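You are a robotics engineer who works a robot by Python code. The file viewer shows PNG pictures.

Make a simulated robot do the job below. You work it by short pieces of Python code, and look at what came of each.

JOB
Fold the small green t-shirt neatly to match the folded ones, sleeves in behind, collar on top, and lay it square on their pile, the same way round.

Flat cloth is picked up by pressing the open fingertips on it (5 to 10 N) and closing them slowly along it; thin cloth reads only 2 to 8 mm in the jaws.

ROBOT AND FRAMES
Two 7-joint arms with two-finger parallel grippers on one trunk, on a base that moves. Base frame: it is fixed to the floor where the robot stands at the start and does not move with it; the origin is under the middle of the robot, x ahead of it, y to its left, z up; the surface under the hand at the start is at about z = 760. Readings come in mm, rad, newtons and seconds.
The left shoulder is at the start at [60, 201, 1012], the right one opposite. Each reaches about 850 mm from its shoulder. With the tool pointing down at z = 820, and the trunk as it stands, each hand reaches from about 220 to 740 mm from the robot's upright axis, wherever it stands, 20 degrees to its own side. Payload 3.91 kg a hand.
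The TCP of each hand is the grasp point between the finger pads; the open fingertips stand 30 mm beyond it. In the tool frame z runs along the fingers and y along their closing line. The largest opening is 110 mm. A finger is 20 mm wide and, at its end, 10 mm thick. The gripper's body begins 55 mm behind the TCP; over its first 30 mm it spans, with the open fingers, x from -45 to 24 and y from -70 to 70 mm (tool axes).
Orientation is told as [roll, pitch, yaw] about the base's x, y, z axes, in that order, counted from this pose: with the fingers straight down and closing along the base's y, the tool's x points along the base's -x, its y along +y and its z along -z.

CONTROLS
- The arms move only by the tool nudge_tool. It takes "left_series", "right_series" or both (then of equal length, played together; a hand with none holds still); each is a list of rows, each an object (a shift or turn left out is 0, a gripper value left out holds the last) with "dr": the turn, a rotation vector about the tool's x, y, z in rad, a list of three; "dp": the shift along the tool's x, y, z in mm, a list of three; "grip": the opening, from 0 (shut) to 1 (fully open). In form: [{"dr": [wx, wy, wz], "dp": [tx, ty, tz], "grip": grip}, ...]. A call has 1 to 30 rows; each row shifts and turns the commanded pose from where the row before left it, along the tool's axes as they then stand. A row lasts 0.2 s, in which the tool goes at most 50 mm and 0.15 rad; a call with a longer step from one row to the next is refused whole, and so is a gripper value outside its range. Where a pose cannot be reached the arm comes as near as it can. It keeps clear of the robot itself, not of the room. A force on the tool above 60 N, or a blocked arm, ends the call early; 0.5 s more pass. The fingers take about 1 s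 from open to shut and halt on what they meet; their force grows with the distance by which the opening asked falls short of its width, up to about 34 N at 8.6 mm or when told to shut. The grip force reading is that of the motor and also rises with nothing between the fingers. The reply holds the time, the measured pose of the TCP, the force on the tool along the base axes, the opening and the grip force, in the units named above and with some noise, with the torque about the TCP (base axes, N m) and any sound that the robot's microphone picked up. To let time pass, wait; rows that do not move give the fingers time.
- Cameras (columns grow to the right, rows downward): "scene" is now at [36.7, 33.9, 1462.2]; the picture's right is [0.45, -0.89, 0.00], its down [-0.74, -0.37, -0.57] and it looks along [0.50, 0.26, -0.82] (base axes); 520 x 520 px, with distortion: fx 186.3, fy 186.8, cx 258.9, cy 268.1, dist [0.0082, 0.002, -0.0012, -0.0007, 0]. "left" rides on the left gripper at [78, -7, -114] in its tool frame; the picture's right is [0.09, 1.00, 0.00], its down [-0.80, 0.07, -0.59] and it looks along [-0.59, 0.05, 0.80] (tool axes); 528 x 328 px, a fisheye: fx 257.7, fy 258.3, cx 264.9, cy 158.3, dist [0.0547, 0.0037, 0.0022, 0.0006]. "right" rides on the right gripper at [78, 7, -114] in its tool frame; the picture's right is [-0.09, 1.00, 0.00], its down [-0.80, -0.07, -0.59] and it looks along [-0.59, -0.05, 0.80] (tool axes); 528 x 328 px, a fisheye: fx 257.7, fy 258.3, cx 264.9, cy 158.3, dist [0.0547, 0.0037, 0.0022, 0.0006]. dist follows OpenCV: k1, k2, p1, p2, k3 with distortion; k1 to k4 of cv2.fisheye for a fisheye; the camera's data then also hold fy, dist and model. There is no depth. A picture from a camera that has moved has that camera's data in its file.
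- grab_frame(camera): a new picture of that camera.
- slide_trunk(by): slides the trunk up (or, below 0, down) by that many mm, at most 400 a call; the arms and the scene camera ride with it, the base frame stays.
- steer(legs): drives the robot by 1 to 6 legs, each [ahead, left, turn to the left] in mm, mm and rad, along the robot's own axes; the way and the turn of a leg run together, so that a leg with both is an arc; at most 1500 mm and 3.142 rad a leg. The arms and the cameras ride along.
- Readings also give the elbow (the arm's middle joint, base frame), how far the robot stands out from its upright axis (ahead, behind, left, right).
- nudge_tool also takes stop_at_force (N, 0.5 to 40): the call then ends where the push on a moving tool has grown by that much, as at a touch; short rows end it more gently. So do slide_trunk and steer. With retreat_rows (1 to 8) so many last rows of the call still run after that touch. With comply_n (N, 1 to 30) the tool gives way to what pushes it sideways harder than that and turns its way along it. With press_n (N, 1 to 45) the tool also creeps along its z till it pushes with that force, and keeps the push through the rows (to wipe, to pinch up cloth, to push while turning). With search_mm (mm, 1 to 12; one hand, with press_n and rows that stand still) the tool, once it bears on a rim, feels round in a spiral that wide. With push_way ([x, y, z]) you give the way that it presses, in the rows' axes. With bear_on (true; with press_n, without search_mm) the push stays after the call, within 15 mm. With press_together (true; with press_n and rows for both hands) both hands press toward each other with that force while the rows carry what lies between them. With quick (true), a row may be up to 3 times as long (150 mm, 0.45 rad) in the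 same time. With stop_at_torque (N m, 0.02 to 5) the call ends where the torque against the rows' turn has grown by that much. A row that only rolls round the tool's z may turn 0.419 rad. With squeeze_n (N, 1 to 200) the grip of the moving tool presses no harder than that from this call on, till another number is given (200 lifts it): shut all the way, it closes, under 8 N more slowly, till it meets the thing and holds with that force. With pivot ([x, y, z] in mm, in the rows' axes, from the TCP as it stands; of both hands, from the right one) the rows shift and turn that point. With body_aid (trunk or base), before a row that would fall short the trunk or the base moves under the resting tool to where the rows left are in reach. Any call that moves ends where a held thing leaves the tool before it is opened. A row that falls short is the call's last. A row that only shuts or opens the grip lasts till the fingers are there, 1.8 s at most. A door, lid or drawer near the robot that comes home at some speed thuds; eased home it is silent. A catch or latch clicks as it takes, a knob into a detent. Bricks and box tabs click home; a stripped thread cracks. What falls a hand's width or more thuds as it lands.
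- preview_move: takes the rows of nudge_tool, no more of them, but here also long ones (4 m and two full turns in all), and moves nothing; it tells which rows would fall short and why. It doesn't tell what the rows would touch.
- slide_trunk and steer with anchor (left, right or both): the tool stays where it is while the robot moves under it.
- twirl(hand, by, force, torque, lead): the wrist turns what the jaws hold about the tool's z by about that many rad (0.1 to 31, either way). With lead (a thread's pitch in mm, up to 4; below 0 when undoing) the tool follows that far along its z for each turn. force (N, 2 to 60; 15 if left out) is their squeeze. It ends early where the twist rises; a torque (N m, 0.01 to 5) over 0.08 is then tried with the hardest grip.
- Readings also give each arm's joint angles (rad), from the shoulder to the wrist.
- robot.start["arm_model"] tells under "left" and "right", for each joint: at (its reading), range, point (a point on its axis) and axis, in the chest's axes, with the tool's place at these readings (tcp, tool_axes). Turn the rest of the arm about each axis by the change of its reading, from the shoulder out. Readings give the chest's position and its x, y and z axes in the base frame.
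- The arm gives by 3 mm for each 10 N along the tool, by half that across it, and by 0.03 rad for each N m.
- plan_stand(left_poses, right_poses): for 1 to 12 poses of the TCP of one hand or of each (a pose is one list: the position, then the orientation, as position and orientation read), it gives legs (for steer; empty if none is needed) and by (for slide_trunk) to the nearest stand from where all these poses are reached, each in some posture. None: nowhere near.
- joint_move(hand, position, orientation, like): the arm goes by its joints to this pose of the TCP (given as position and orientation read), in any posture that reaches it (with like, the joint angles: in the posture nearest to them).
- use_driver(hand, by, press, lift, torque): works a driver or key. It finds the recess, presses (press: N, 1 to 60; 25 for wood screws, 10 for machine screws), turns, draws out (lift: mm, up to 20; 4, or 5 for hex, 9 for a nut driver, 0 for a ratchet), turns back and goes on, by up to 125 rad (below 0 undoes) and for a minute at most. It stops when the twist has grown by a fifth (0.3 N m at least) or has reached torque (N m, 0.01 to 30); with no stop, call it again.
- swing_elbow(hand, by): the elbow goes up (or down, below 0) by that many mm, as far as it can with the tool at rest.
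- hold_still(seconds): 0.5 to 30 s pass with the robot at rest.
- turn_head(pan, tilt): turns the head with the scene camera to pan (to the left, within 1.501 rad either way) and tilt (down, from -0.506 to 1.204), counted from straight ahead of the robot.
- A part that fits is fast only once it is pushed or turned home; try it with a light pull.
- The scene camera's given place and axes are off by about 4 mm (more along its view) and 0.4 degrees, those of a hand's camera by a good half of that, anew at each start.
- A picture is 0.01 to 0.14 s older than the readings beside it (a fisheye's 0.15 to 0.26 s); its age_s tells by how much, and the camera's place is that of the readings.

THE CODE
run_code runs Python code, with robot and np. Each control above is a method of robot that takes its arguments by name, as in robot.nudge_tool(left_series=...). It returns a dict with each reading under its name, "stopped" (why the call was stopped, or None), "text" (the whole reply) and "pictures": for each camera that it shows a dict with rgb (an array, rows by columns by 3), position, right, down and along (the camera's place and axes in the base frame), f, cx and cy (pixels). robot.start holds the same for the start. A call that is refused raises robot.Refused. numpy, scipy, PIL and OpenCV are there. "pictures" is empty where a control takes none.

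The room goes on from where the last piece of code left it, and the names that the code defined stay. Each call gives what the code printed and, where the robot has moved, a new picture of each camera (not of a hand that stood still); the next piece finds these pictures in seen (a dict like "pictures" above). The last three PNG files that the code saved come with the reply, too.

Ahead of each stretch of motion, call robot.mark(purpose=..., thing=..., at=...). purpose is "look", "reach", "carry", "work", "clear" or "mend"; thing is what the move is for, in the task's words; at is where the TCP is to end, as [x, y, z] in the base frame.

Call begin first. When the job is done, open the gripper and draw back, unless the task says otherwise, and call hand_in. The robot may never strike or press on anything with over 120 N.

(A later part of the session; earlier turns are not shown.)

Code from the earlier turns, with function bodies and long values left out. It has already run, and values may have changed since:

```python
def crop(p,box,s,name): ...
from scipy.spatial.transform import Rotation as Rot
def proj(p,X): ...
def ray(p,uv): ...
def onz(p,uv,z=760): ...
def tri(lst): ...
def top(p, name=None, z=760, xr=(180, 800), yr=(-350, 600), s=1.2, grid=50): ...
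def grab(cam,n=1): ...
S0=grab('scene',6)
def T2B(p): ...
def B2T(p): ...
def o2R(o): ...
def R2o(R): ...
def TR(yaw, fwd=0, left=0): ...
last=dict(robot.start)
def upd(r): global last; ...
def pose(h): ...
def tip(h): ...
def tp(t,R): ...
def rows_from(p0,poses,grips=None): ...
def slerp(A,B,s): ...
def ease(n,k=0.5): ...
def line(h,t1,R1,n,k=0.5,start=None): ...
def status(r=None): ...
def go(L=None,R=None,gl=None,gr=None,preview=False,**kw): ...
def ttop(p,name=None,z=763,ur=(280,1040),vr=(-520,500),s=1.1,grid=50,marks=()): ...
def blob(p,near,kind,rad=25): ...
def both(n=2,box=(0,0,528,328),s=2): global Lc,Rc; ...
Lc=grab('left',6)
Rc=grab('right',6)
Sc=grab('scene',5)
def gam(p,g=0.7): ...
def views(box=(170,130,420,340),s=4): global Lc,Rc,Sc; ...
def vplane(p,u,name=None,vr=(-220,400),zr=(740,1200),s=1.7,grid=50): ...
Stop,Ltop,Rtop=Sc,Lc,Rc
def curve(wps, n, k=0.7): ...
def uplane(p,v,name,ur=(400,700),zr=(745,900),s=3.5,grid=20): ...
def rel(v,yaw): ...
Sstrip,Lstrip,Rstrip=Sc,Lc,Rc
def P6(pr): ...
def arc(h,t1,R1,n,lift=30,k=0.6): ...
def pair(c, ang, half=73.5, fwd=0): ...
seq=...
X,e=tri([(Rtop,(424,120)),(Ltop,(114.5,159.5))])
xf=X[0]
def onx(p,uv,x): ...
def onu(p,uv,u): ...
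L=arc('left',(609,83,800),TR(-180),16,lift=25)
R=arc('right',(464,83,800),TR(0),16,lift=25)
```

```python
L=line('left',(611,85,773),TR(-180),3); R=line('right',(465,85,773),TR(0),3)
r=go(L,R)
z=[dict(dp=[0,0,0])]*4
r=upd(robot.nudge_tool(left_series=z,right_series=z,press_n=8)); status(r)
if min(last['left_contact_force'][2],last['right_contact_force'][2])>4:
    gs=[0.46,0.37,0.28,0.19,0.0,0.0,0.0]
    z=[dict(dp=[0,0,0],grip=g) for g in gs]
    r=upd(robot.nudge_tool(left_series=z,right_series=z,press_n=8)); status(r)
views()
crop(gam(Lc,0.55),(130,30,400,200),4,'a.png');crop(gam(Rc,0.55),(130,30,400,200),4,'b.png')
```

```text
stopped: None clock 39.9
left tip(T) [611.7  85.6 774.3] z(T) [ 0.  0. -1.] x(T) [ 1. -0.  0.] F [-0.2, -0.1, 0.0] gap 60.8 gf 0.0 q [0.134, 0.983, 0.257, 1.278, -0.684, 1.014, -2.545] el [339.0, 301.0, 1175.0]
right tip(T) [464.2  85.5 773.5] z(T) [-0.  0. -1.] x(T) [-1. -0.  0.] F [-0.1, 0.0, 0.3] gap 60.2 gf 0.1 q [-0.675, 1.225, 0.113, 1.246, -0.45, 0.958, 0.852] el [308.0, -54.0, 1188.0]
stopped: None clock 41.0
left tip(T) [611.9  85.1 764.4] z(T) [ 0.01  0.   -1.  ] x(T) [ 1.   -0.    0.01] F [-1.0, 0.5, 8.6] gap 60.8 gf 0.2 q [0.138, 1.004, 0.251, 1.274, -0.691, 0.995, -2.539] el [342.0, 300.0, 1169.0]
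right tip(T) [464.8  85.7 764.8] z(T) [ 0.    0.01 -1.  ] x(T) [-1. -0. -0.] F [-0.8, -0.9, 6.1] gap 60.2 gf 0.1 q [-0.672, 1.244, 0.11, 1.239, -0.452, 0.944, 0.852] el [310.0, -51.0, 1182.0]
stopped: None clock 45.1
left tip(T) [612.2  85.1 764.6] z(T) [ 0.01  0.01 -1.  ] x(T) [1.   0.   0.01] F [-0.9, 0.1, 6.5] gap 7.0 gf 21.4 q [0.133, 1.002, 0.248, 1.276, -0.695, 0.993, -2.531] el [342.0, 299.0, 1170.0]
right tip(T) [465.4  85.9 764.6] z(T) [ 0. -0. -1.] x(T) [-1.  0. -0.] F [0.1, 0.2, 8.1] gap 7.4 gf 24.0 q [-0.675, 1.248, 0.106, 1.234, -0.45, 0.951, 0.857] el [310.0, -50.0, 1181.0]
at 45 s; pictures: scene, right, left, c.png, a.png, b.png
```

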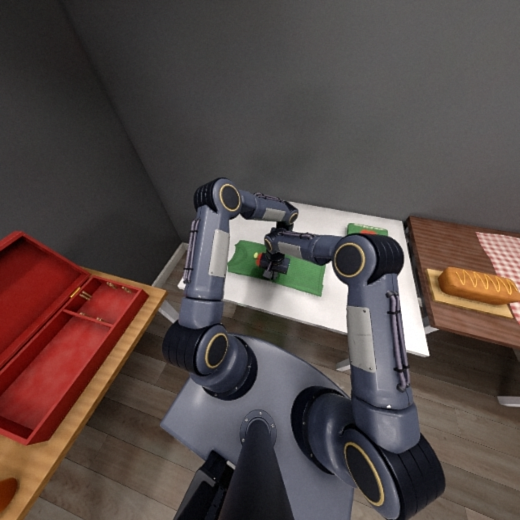

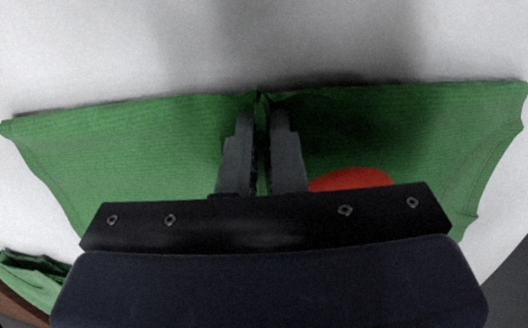

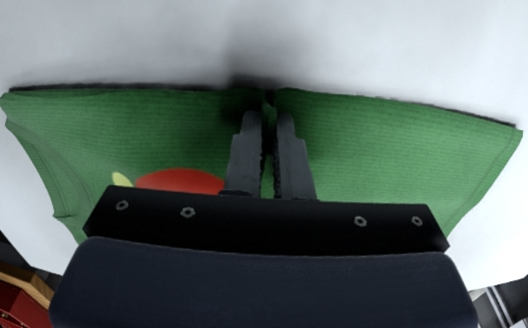

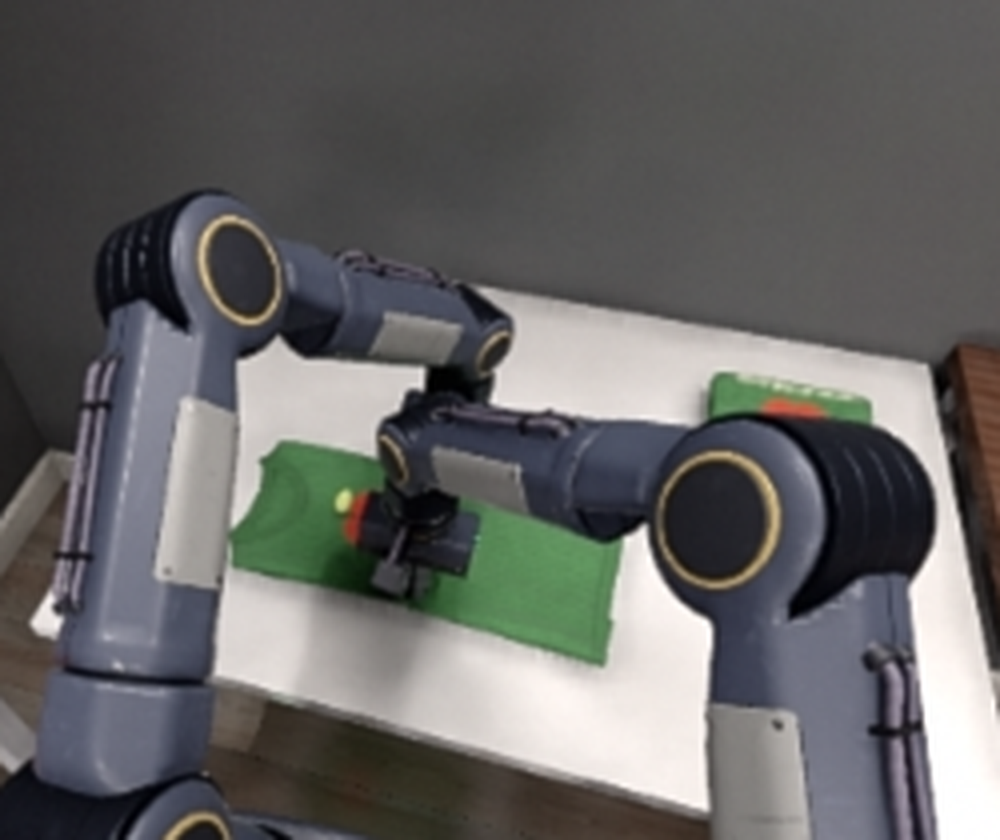

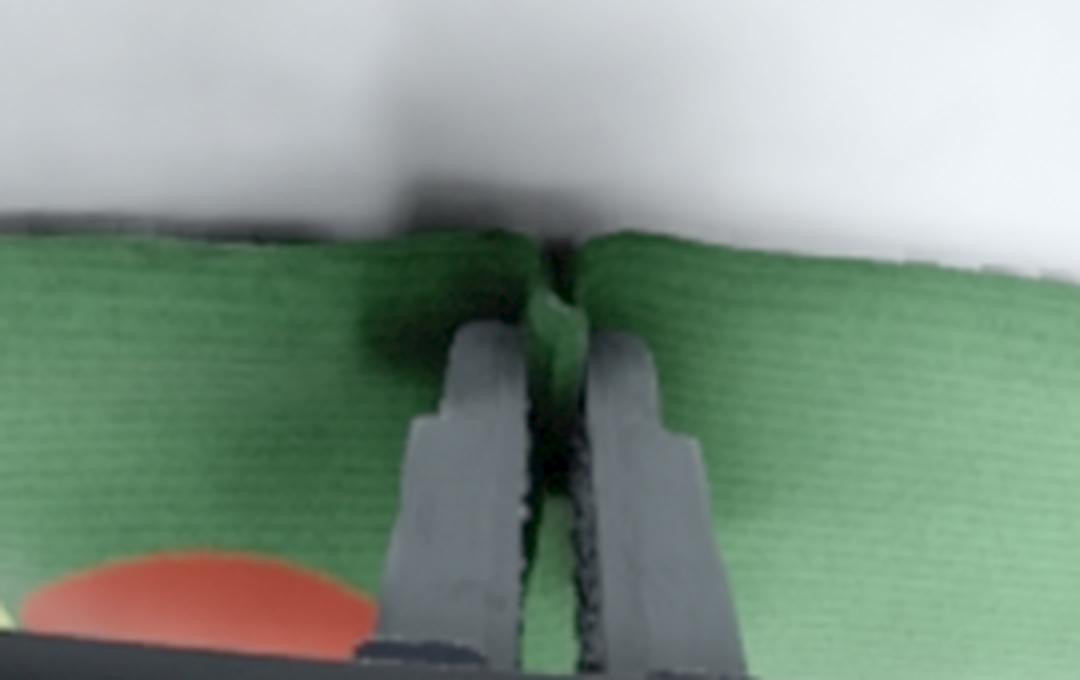

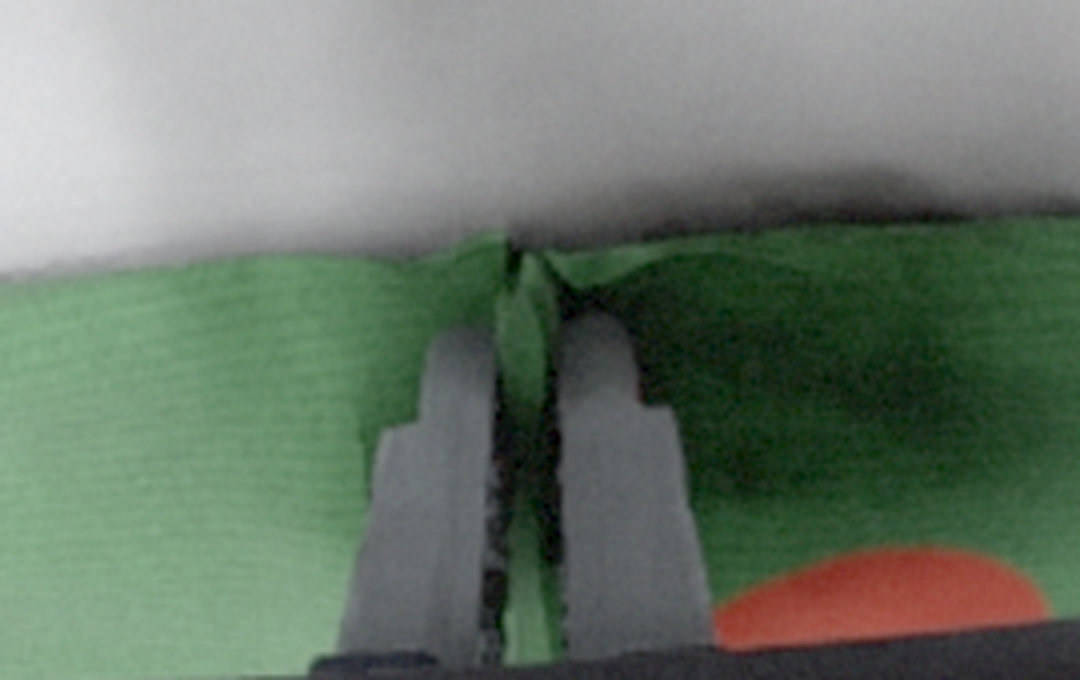

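```python
robot.mark(purpose='work',thing='small green t-shirt (fold in half)',at=[float(x) for x in tp((600,135,1045),TR(-180))[0]])
L=line('left',(605,135,912),TR(-180),10,k=0.7); R=line('right',(457,135,912),TR(0),10,k=0.7)
r=go(L,R,gl=0,gr=0)
Lm,Rm=r['pictures']['left'],r['pictures']['right']
crop(gam(Lm,0.7),(0,0,528,240),2,'a.png');crop(gam(Rm,0.7),(0,0,528,240),2,'b.png')
```

```text
stopped: None clock 48.1
left tip(T) [605.2 135.4 908.5] z(T) [-0.  0. -1.] x(T) [ 1. -0. -0.] F [-0.5, -0.3, -0.8] gap 7.0 gf 21.3 q [0.175, 0.724, 0.325, 1.253, -0.592, 1.276, -2.683] el [281.0, 325.0, 1236.0]
right tip(T) [455.8 133.8 907.4] z(T) [-0.  0. -1.] x(T) [-1. -0.  0.] F [0.5, 0.1, 0.1] gap 7.2 gf 24.5 q [-0.805, 1.117, 0.155, 1.028, -0.368, 1.302, 0.859] el [271.0, -47.0, 1226.0]
Traceback (most recent call last):
  File "code27", line 4, in <module>
    Lm,Rm=r['pictures']['left'],r['pictures']['right']
          ~~~~~~~~~~~~~^^^^^^^^
KeyError: 'left'
at 48 s; pictures: scene, right, left
```

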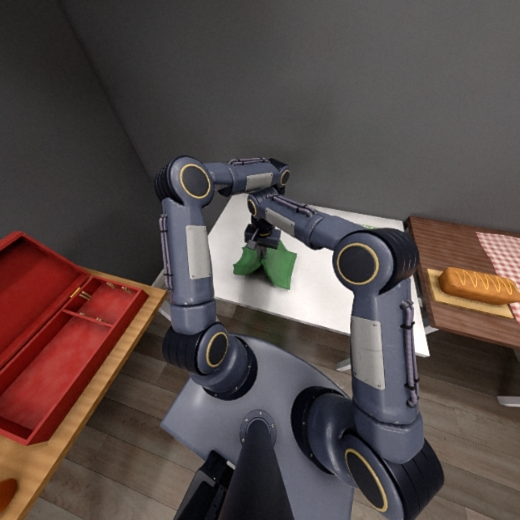

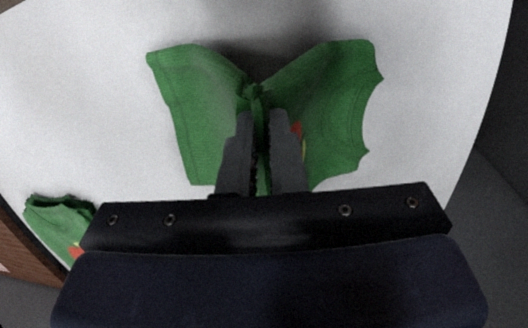

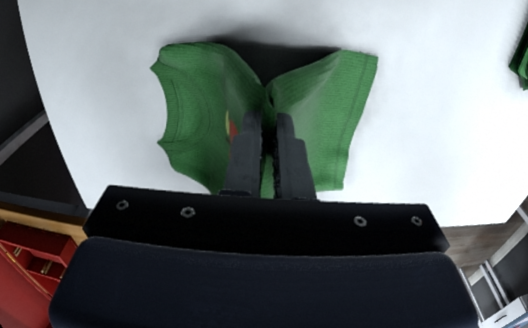

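```python
r=upd(robot.slide_trunk(by=132)); status(r); print(last['chest position'],last['trunk travel left (down, up)'])
views((170,170,400,360),5)
```

```text
stopped: None clock 50.3
left tip(T) [ 605.6  135.3 1039.4] z(T) [-0.  0. -1.] x(T) [ 1. -0. -0.] F [-0.5, -0.1, -0.6] gap 7.0 gf 20.9 q [0.178, 0.728, 0.332, 1.253, -0.597, 1.276, -2.679] el [281.0, 325.0, 1367.0]
right tip(T) [ 456.1  133.4 1039.2] z(T) [-0.  0. -1.] x(T) [-1. -0.  0.] F [0.4, 0.3, 0.0] gap 7.2 gf 24.2 q [-0.798, 1.115, 0.169, 1.031, -0.38, 1.304, 0.864] el [272.0, -48.0, 1358.0]
[2.8, 1.5, 1143.5] [-588.0, 2.0]
at 51 s; pictures: scene, right, left, a.png, b.png, c.png
```

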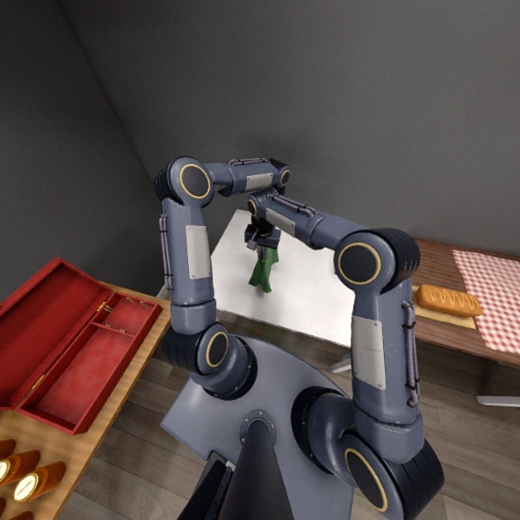

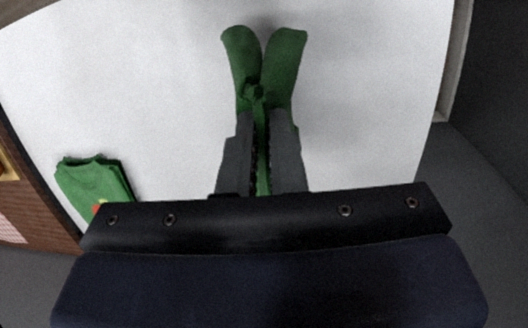

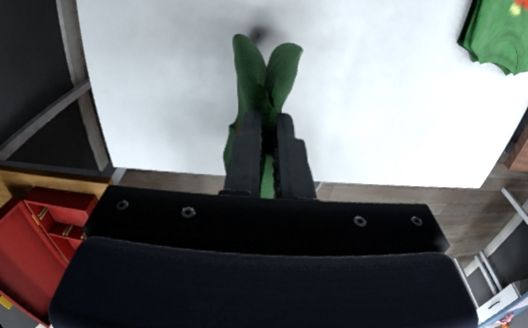

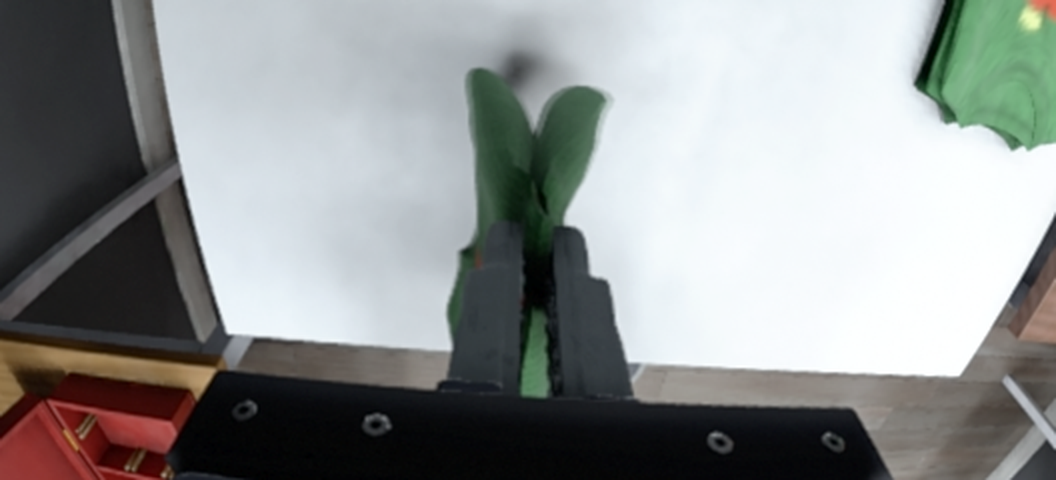

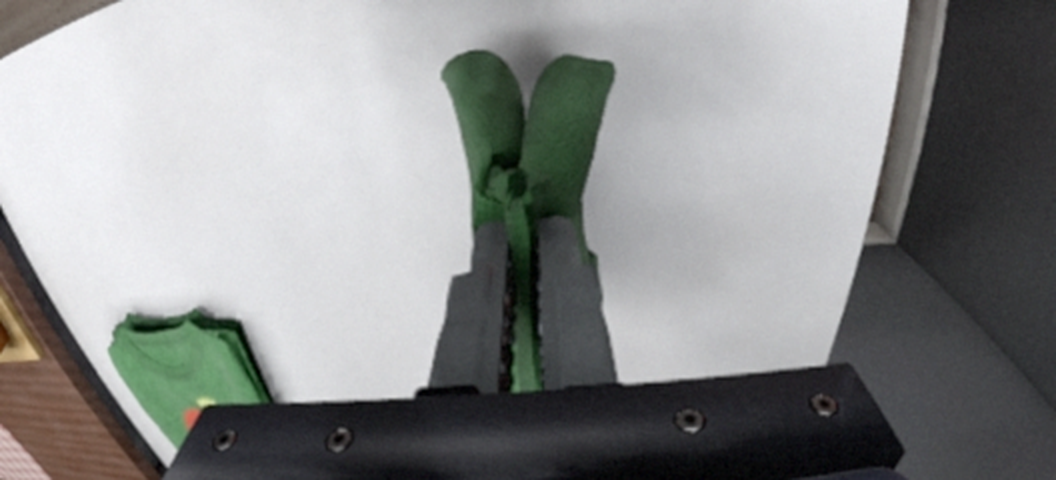

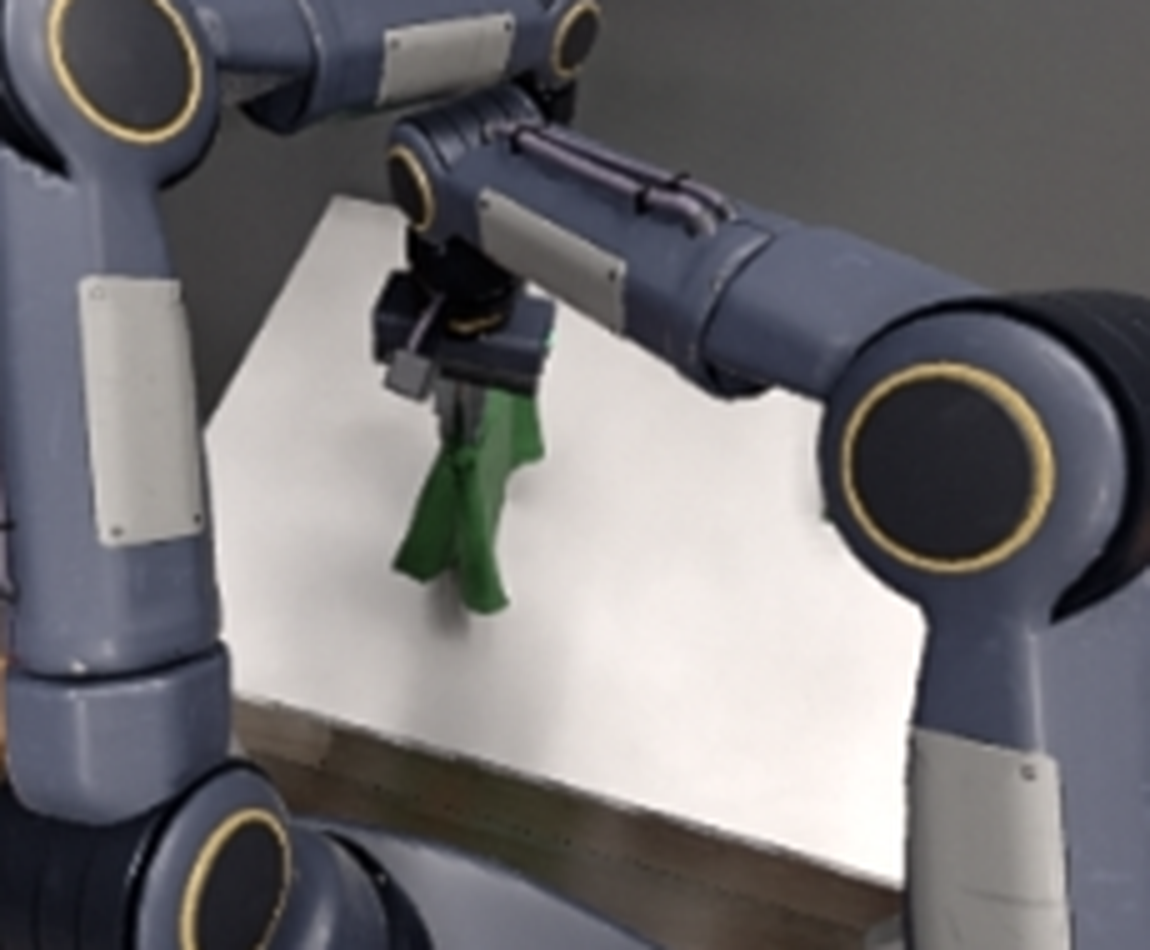

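```python
HALF=74.2
c0=(tip('left')+tip('right'))/2; c1=np.array([335,-185,1050.])
seq=[pair(c0+s*(c1-c0),90*s,HALF) for s in ease(22,0.9)]
L=[s[0] for s in seq];R=[s[1] for s in seq]
robot.mark(purpose='carry',thing='small green t-shirt',at=[float(x) for x in tp((865,-236,810),TR(-90))[0]])
pv=go(L,R,preview=True)
if 'every row' in pv['text']:
    r=go(L,R)
    views((230,200,460,400),5)
```

```text
every row is in reach
stopped: None clock 56.5
left tip(T) [ 335.7 -110.6 1051.8] z(T) [-0. -0. -1.] x(T) [-0.  1. -0.] F [0.2, -0.4, -0.4] gap 6.8 gf 20.8 q [-0.663, 0.604, 0.145, 1.794, -0.377, 1.037, -0.351] el [211.0, 186.0, 1446.0]
right tip(T) [ 334.7 -259.  1049.7] z(T) [ 0.  0. -1.] x(T) [ 0. -1. -0.] F [-0.2, 0.5, -0.1] gap 7.0 gf 23.5 q [0.138, 0.248, 0.361, 2.025, -0.506, 1.021, -1.243] el [142.0, -324.0, 1448.0]
at 57 s; pictures: scene, right, left, a.png, b.png, c.png
```

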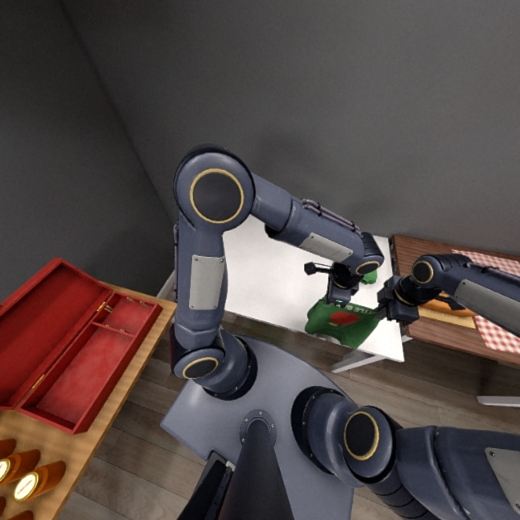

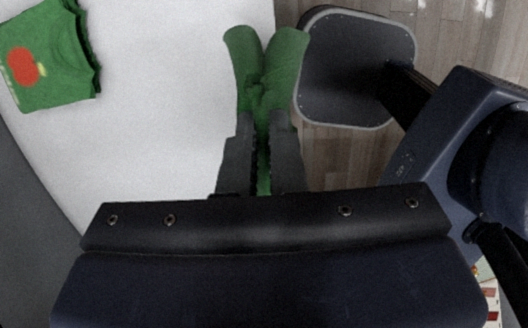

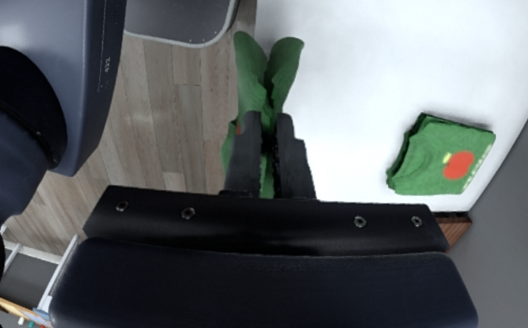

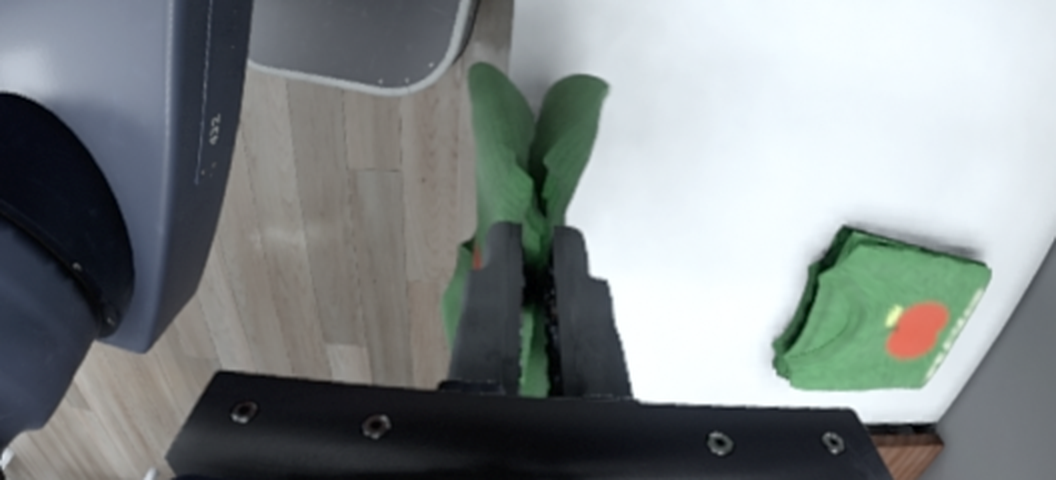

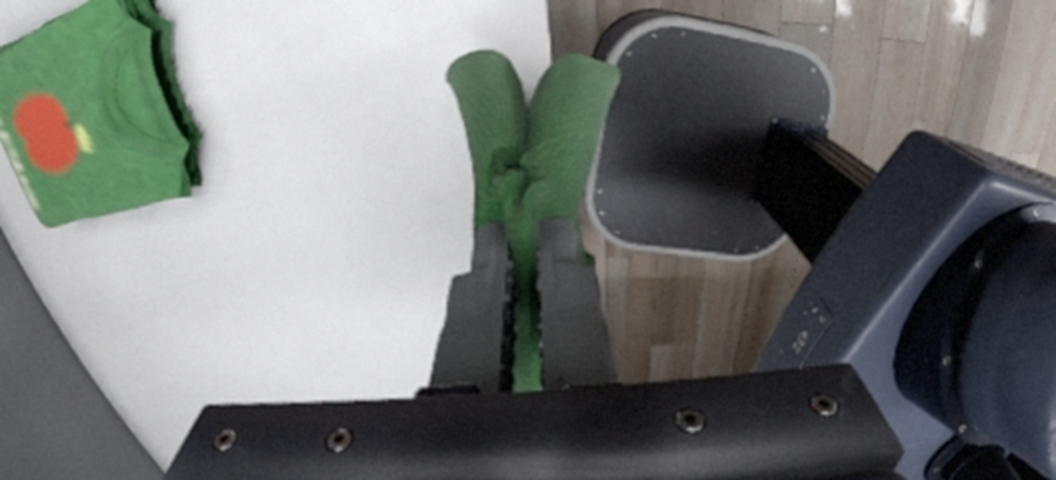

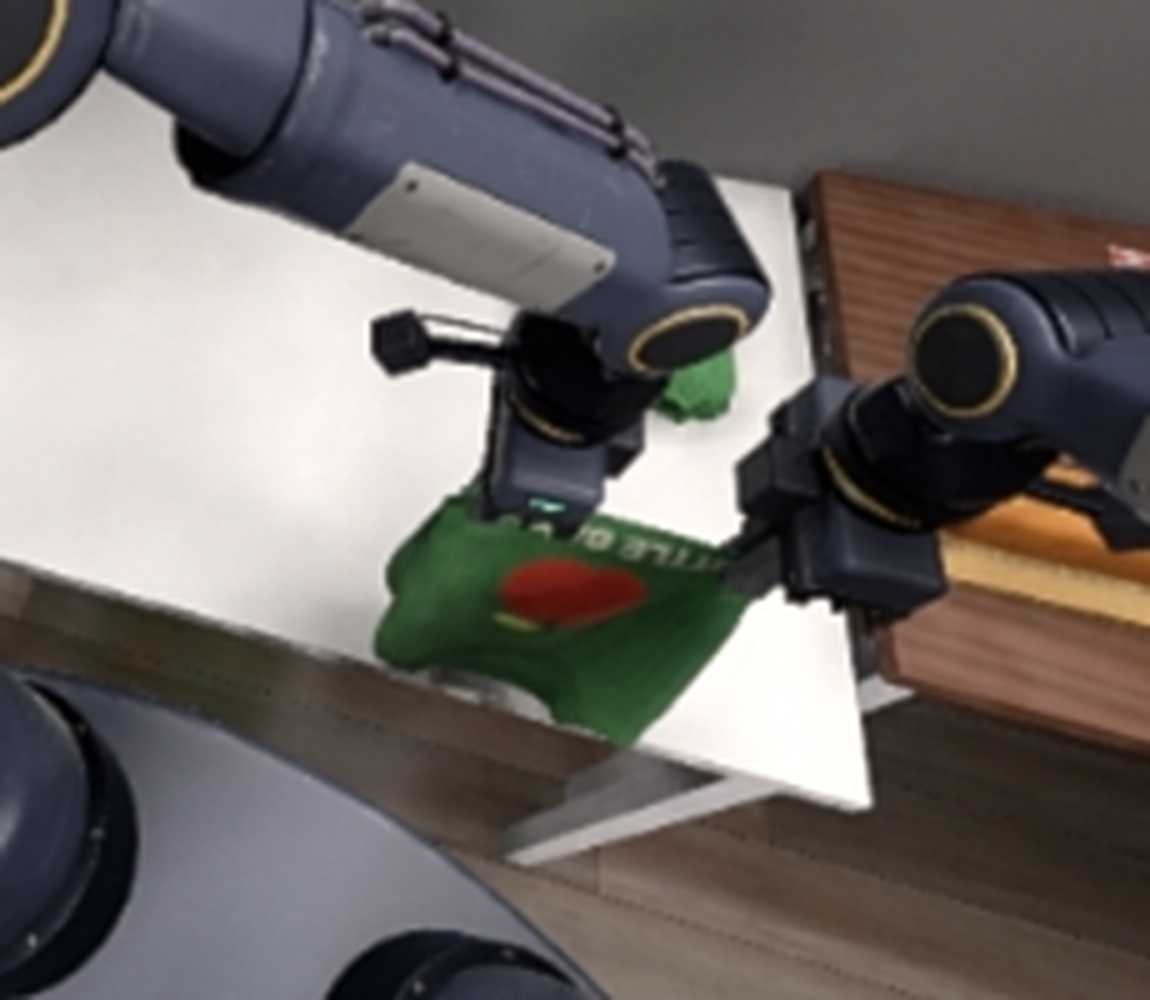

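```python
for a in [(196,295),(146,352)]:
    for b in [(915,131),(990,180)]:
        X,e=tri([(Lc,(a[0]/2,a[1]/2)),(Rc,(b[0]/2,b[1]/2))]); print(a,b,np.round(X),e)
for y in (-230,-250,-270):
    d=ray(Rc,(915/2,131/2)); print('bottom corner if y=',y,np.round(Rc['position']+d*(y-Rc['position'][1])/d[1]))
    d=ray(Lc,(196/2,295/2)); print('   left cam',np.round(Lc['position']+d*(y-Lc['position'][1])/d[1]))
vplane(Sc,318,'a.png',vr=(-340,-30),zr=(760,1100),s=2.6,grid=20)
ttop(Lc,'b.png',z=793,ur=(580,980),vr=(-480,-120),s=2.4,grid=20)
ttop(Rc,'c.png',z=793,ur=(580,980),vr=(-480,-120),s=2.4,grid=20)
```

```text
(196, 295) (915, 131) [ 131. -231.  904.] [array([-1.1,  0.4]), array([-1.4, -0.4])]
(196, 295) (990, 180) [ 131. -218.  947.] [array([-16.5,  10. ]), array([-22.7,  -3.2])]
(146, 352) (915, 131) [ 143. -236.  954.] [array([14.9, -3.9]), array([17.6,  7.6])]
(146, 352) (990, 180) [ 130. -229.  977.] [array([-1.7,  0.8]), array([-2.3, -0.8])]
bottom corner if y= -230 [ 122. -230.  896.]
   left cam [ 133. -230.  904.]
bottom corner if y= -250 [ 248. -250. 1039.]
   left cam [ 118. -250.  882.]
bottom corner if y= -270 [ 374. -270. 1182.]
   left cam [ 103. -270.  859.]
at 57 s; pictures: a.png, b.png, c.png
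```

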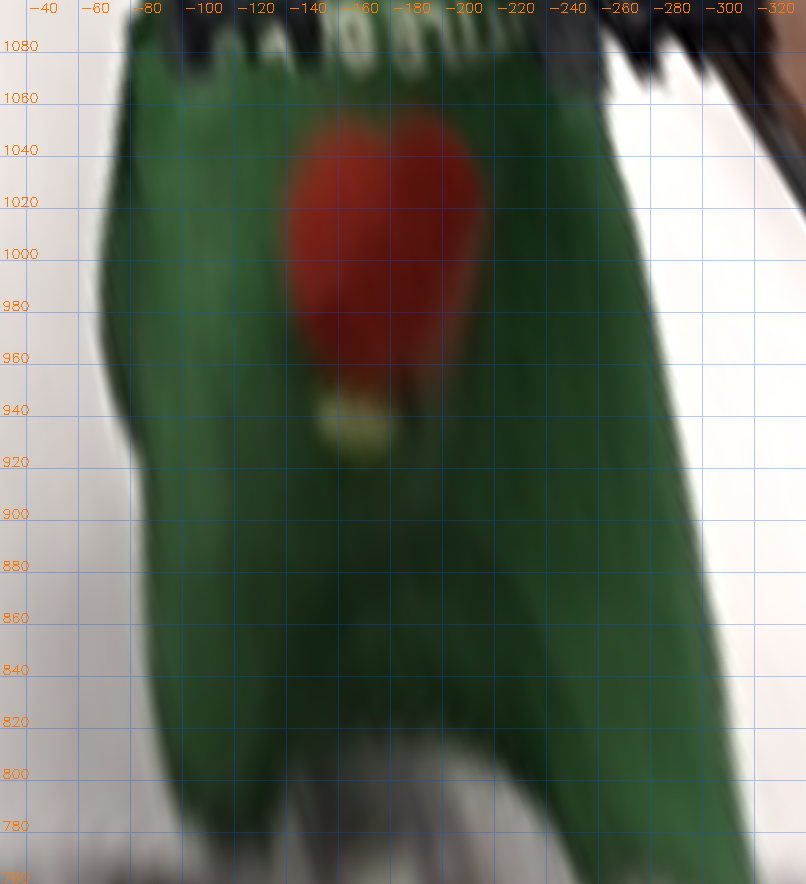

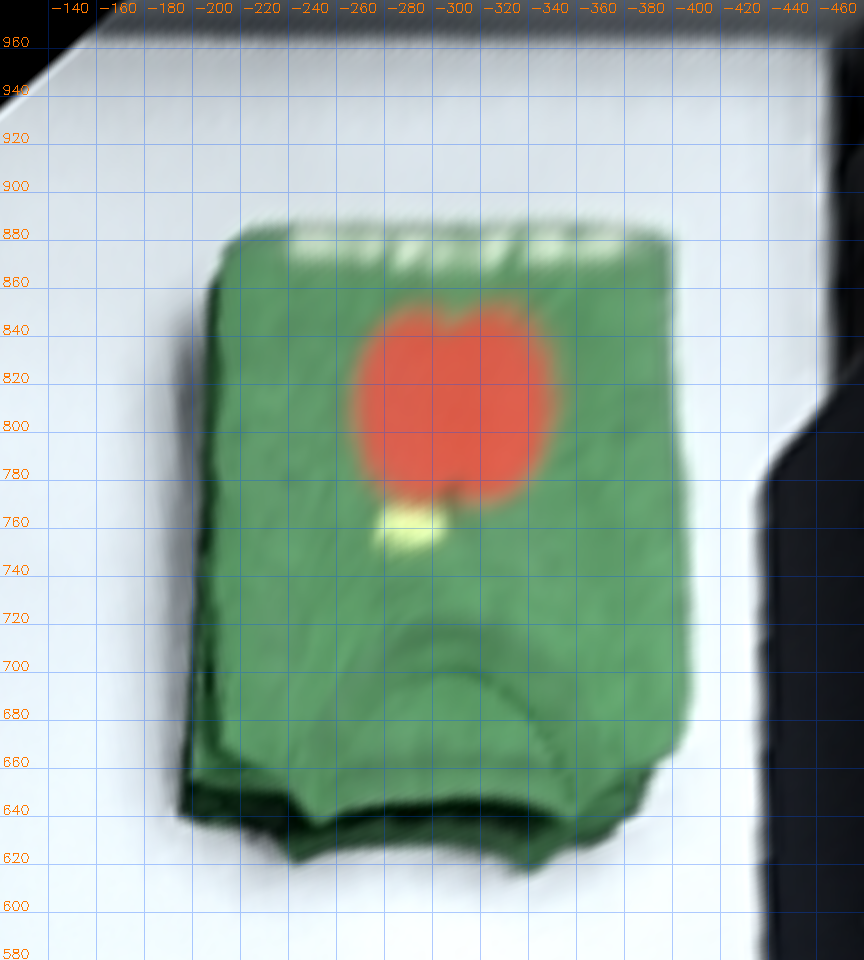

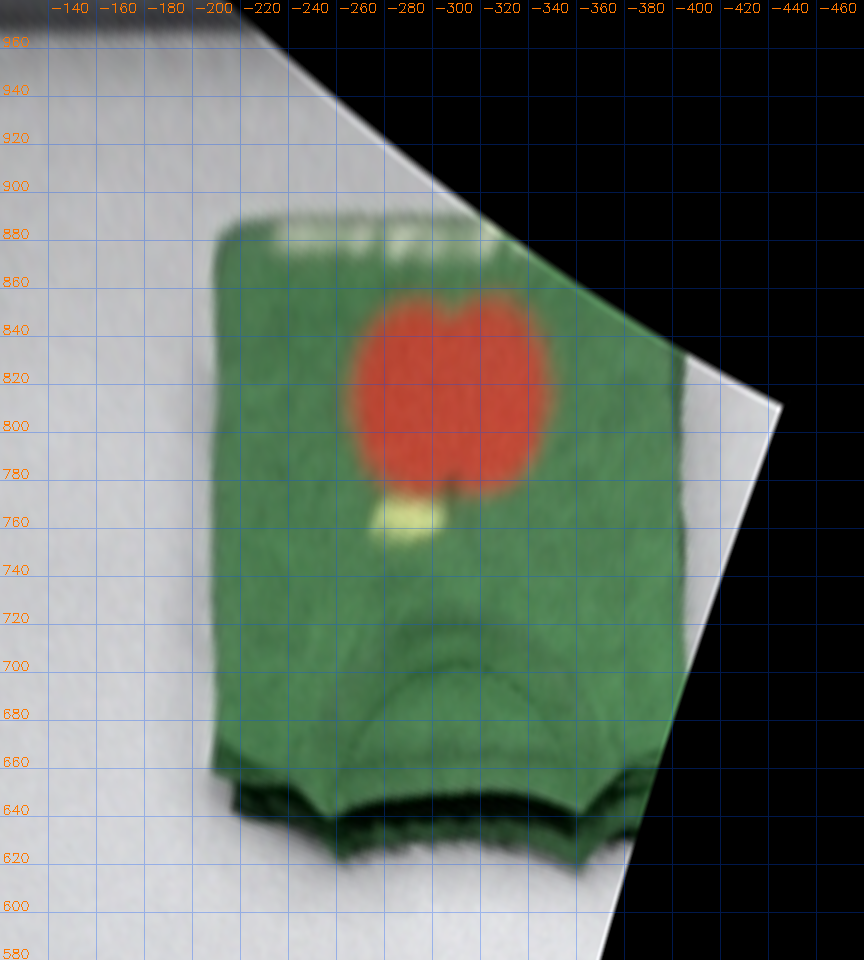

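```python
print('R shoulder corner',B2T(tri([(Sc,(230+625/5-.5,200+748/5-.5)),(Rc,(617/2,70/2))])[0]),tri([(Sc,(230+625/5-.5,200+748/5-.5)),(Rc,(617/2,70/2))])[1])
print('L shoulder corner',B2T(tri([(Sc,(230+380/5-.5,200+655/5-.5)),(Lc,(476/2,64/2))])[0]),tri([(Sc,(230+380/5-.5,200+655/5-.5)),(Lc,(476/2,64/2))])[1])
for z in (830,840,850):
    print(z,'hem L',np.round(B2T(onz(Lc,(608/2,85/2),z))),np.round(B2T(onz(Lc,(575/2,74/2),z))),'hem R',np.round(B2T(onz(Rc,(447/2,72/2),z))),np.round(B2T(onz(Rc,(485/2,51/2),z))))
for stand in ((275,-125),(300,-130)):
  for tl in (0,-10,-20):
    seq=[pair((u-stand[0],-308.5-stand[1],z),90,HALF,t) for u,z,t in [(620,1020,0),(715,960,0),(790,895,tl/2),(866,812,tl),(885,850,tl/2)]]
    r=robot.preview_move(left_series=rows_from(pose('left'),[s[0] for s in seq]),right_series=rows_from(pose('right'),[s[1] for s in seq]))
    print(stand,tl,r['text'].replace('\n',' | '))
print(last['robot x, y, heading'])
```

```text
R shoulder corner [ 278.88531455 -275.19037226  854.46010311] [array([0.3, 0.4]), array([-1. ,  0.8])]
L shoulder corner [298.22251375 -90.15566958 850.58410058] [array([-0.3, -0.1]), array([-0. ,  0.8])]
830 hem L [388. -99. 830.] [365. -94. 830.] hem R [ 390. -280.  830.] [ 362. -292.  830.]
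840 hem L [387. -97. 840.] [364. -92. 840.] hem R [ 389. -282.  840.] [ 362. -293.  840.]
850 hem L [385. -95. 850.] [363. -90. 850.] hem R [ 387. -284.  850.] [ 361. -294.  850.]
(275, -125) 0 every row is in reach
(275, -125) -10 every row is in reach
(275, -125) -20 left hand would fall short: row 4 (row 4: joint 4 at its end (1 is at the shoulder); short by 4.0 mm and 0.0 rad; another posture of the arm reaches the last pose; with body_aid the robot looks for a place from which the rows are in reach) | right hand would fall short: row 4 (row 4: joint 4 at its end (1 is at the shoulder); short by 8.0 mm and 0.017 rad; another posture of the arm reaches the last pose; with body_aid the robot looks for a place from which the rows are in reach)
(300, -130) 0 every row is in reach
(300, -130) -10 every row is in reach
(300, -130) -20 every row is in reach
[-1.7, 0.5, 0.004]
at 57 s; pictures: scene
```

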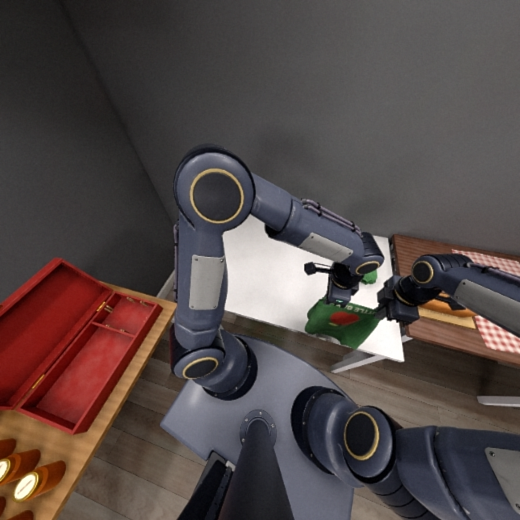

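```python
print('wall foot',[np.round(B2T(onz(S0,uv,0))) for uv in [(186,250),(198,252)]])
goal=T2B((290,-124,0)); x0,y0,h0=last['robot x, y, heading']
d=Rot.from_euler('z',-h0).apply(goal-np.array([x0,y0,0])); print(d)
r=upd(robot.steer(legs=[[float(d[0]),float(d[1]),0.0]])); status(r); print(last['robot x, y, heading'],last['chest position'])
print(r['text'])
views((230,200,460,400),5)
```

```text
wall foot [array([1011., 1081.,   -0.]), array([1022.,  953.,    0.])]
[309.28259061 -70.27578089   0.        ]
stopped: None clock 59.6
left tip(T) [ 617.1 -235.1 1051.5] z(T) [-0. -0. -1.] x(T) [-0.  1. -0.] F [0.4, -0.3, -0.4] gap 6.8 gf 21.4 q [-0.663, 0.604, 0.145, 1.792, -0.377, 1.037, -0.351] el [510.0, 115.0, 1446.0]
right tip(T) [ 616.4 -383.5 1049.5] z(T) [ 0.    0.01 -1.  ] x(T) [ 0. -1. -0.] F [0.2, 0.2, -0.2] gap 7.0 gf 23.2 q [0.138, 0.25, 0.361, 2.025, -0.506, 1.021, -1.243] el [442.0, -395.0, 1448.0]
[300.8, -70.9, 0.002] [301.1, -71.7, 1143.5]
clock: 59.6
left_position: [649.9, -117.5, 1081.5]
left_orientation: [-0.002, -0.002, -1.384]
left_contact_force: [0.4, -0.3, -0.4]
left_moment: [-0.02, 0.03, -0.06]
left_finger_gap: 6.8
left_grasp_force: 21.4
left_joint angles: [-0.663, 0.604, 0.145, 1.792, -0.377, 1.037, -0.351]
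left_elbow: [510.0, 115.0, 1446.0]
right_position: [676.4, -263.7, 1079.5]
right_orientation: [-0.002, -0.005, 1.758]
right_contact_force: [0.2, 0.2, -0.2]
right_moment: [0.01, 0.04, -0.09]
right_finger_gap: 7.0
right_grasp_force: 23.2
right_joint angles: [0.138, 0.25, 0.361, 2.025, -0.506, 1.021, -1.243]
right_elbow: [442.0, -395.0, 1448.0]
trunk travel left (down, up): [-588.0, 2.0]
robot x, y, heading: [300.8, -70.9, 0.002]
stands out: [440.0, 290.0, 300.0, 400.0]
chest position: [301.1, -71.7, 1143.5]
chest axes: [[1.0, 0.0013, -0.0019], [-0.0013, 1.0, 0.0007], [0.0019, -0.0007, 1.0]]
head pan, tilt: [0.469, 0.967]
at 62 s; pictures: scene, right, left, a.png, b.png, c.png
```

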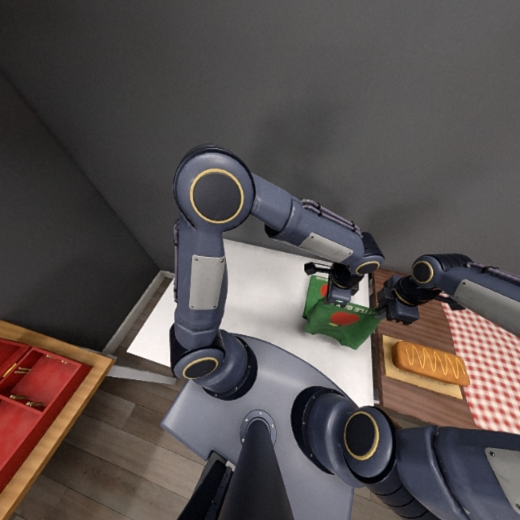

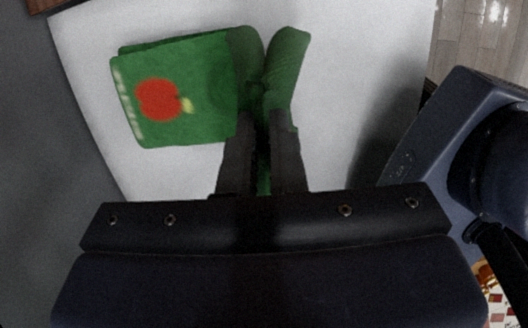

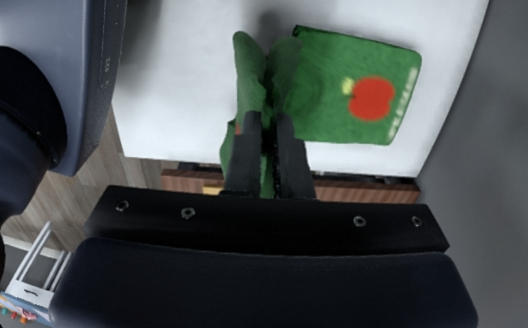

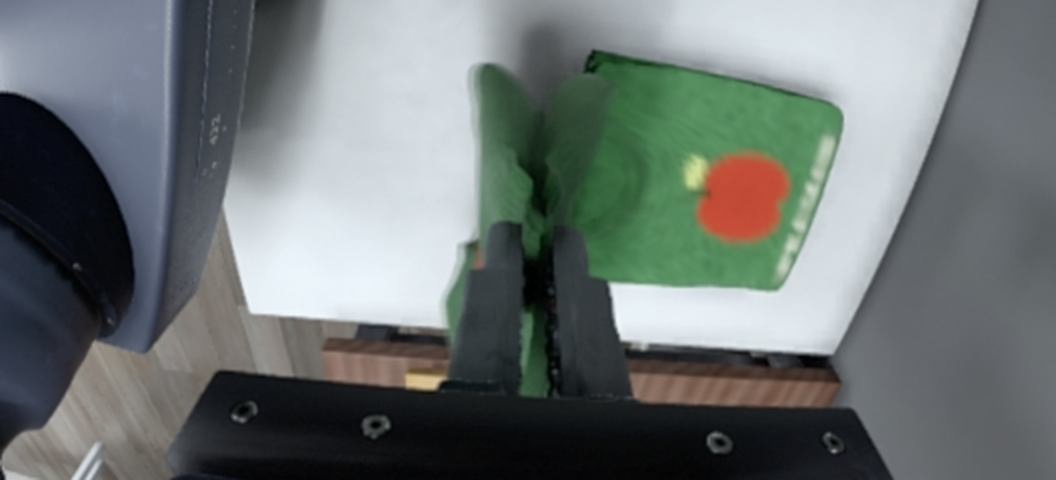

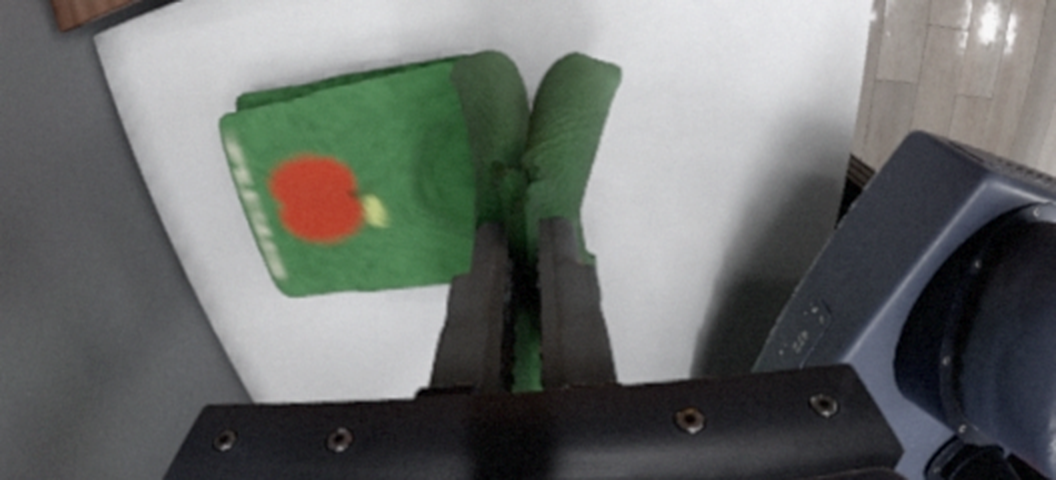

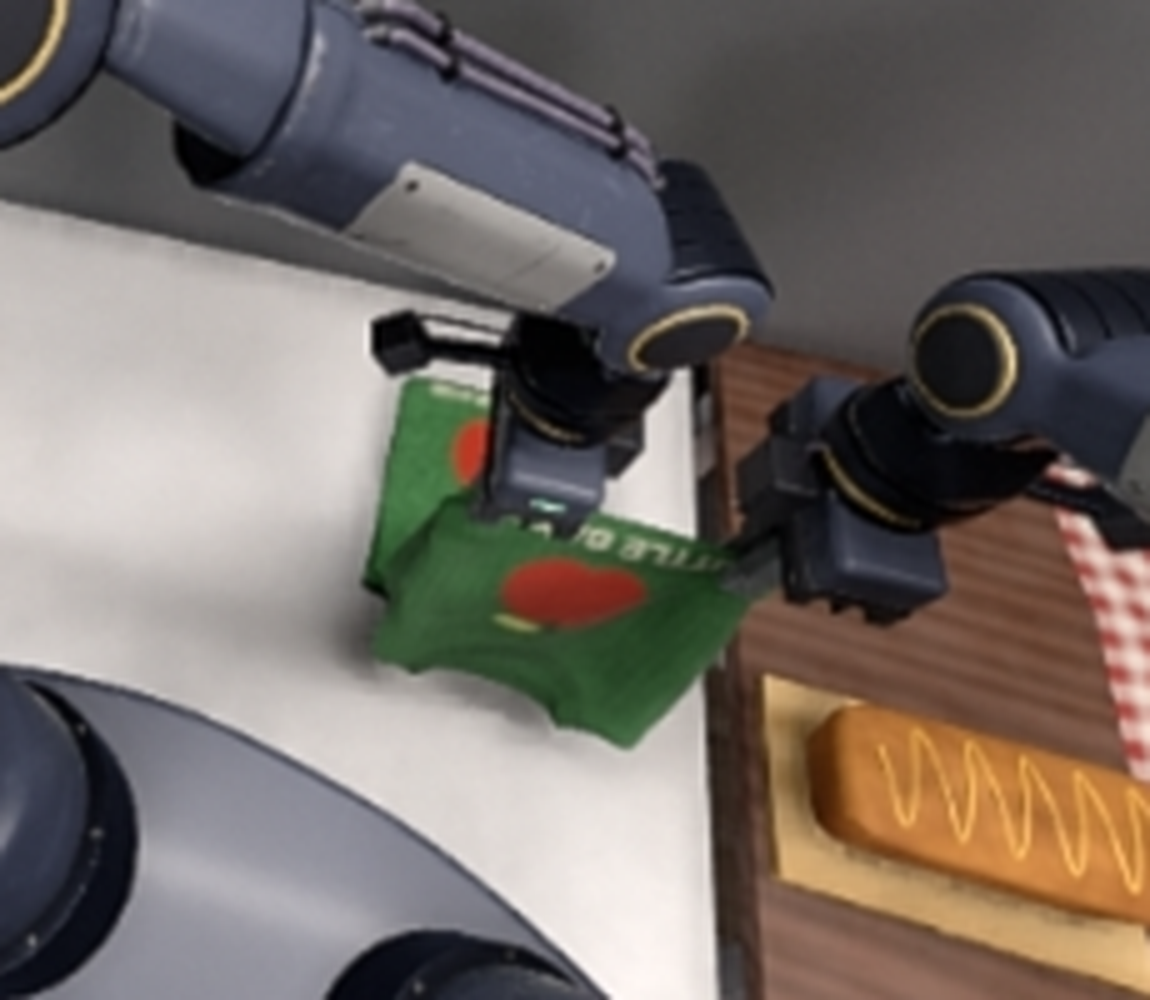

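```python
Lc=grab('left',3);Rc=grab('right',3)
ttop(Lc,'a.png',z=793,ur=(540,980),vr=(-480,-120),s=2.2,grid=20)
ttop(Rc,'b.png',z=793,ur=(540,980),vr=(-480,-120),s=2.2,grid=20)
l=[(p,blob(p,proj(p,T2B((812,-309,793))),'red',32)[0]) for p in (Lc,Rc)]
X,e=tri(l); print('apple',B2T(X),e)
```

```text
apple [ 810.41683199 -308.2169143   790.78992724] [array([0.3, 0.1]), array([ 0.3, -0.1])]
at 62 s; pictures: a.png, b.png
```

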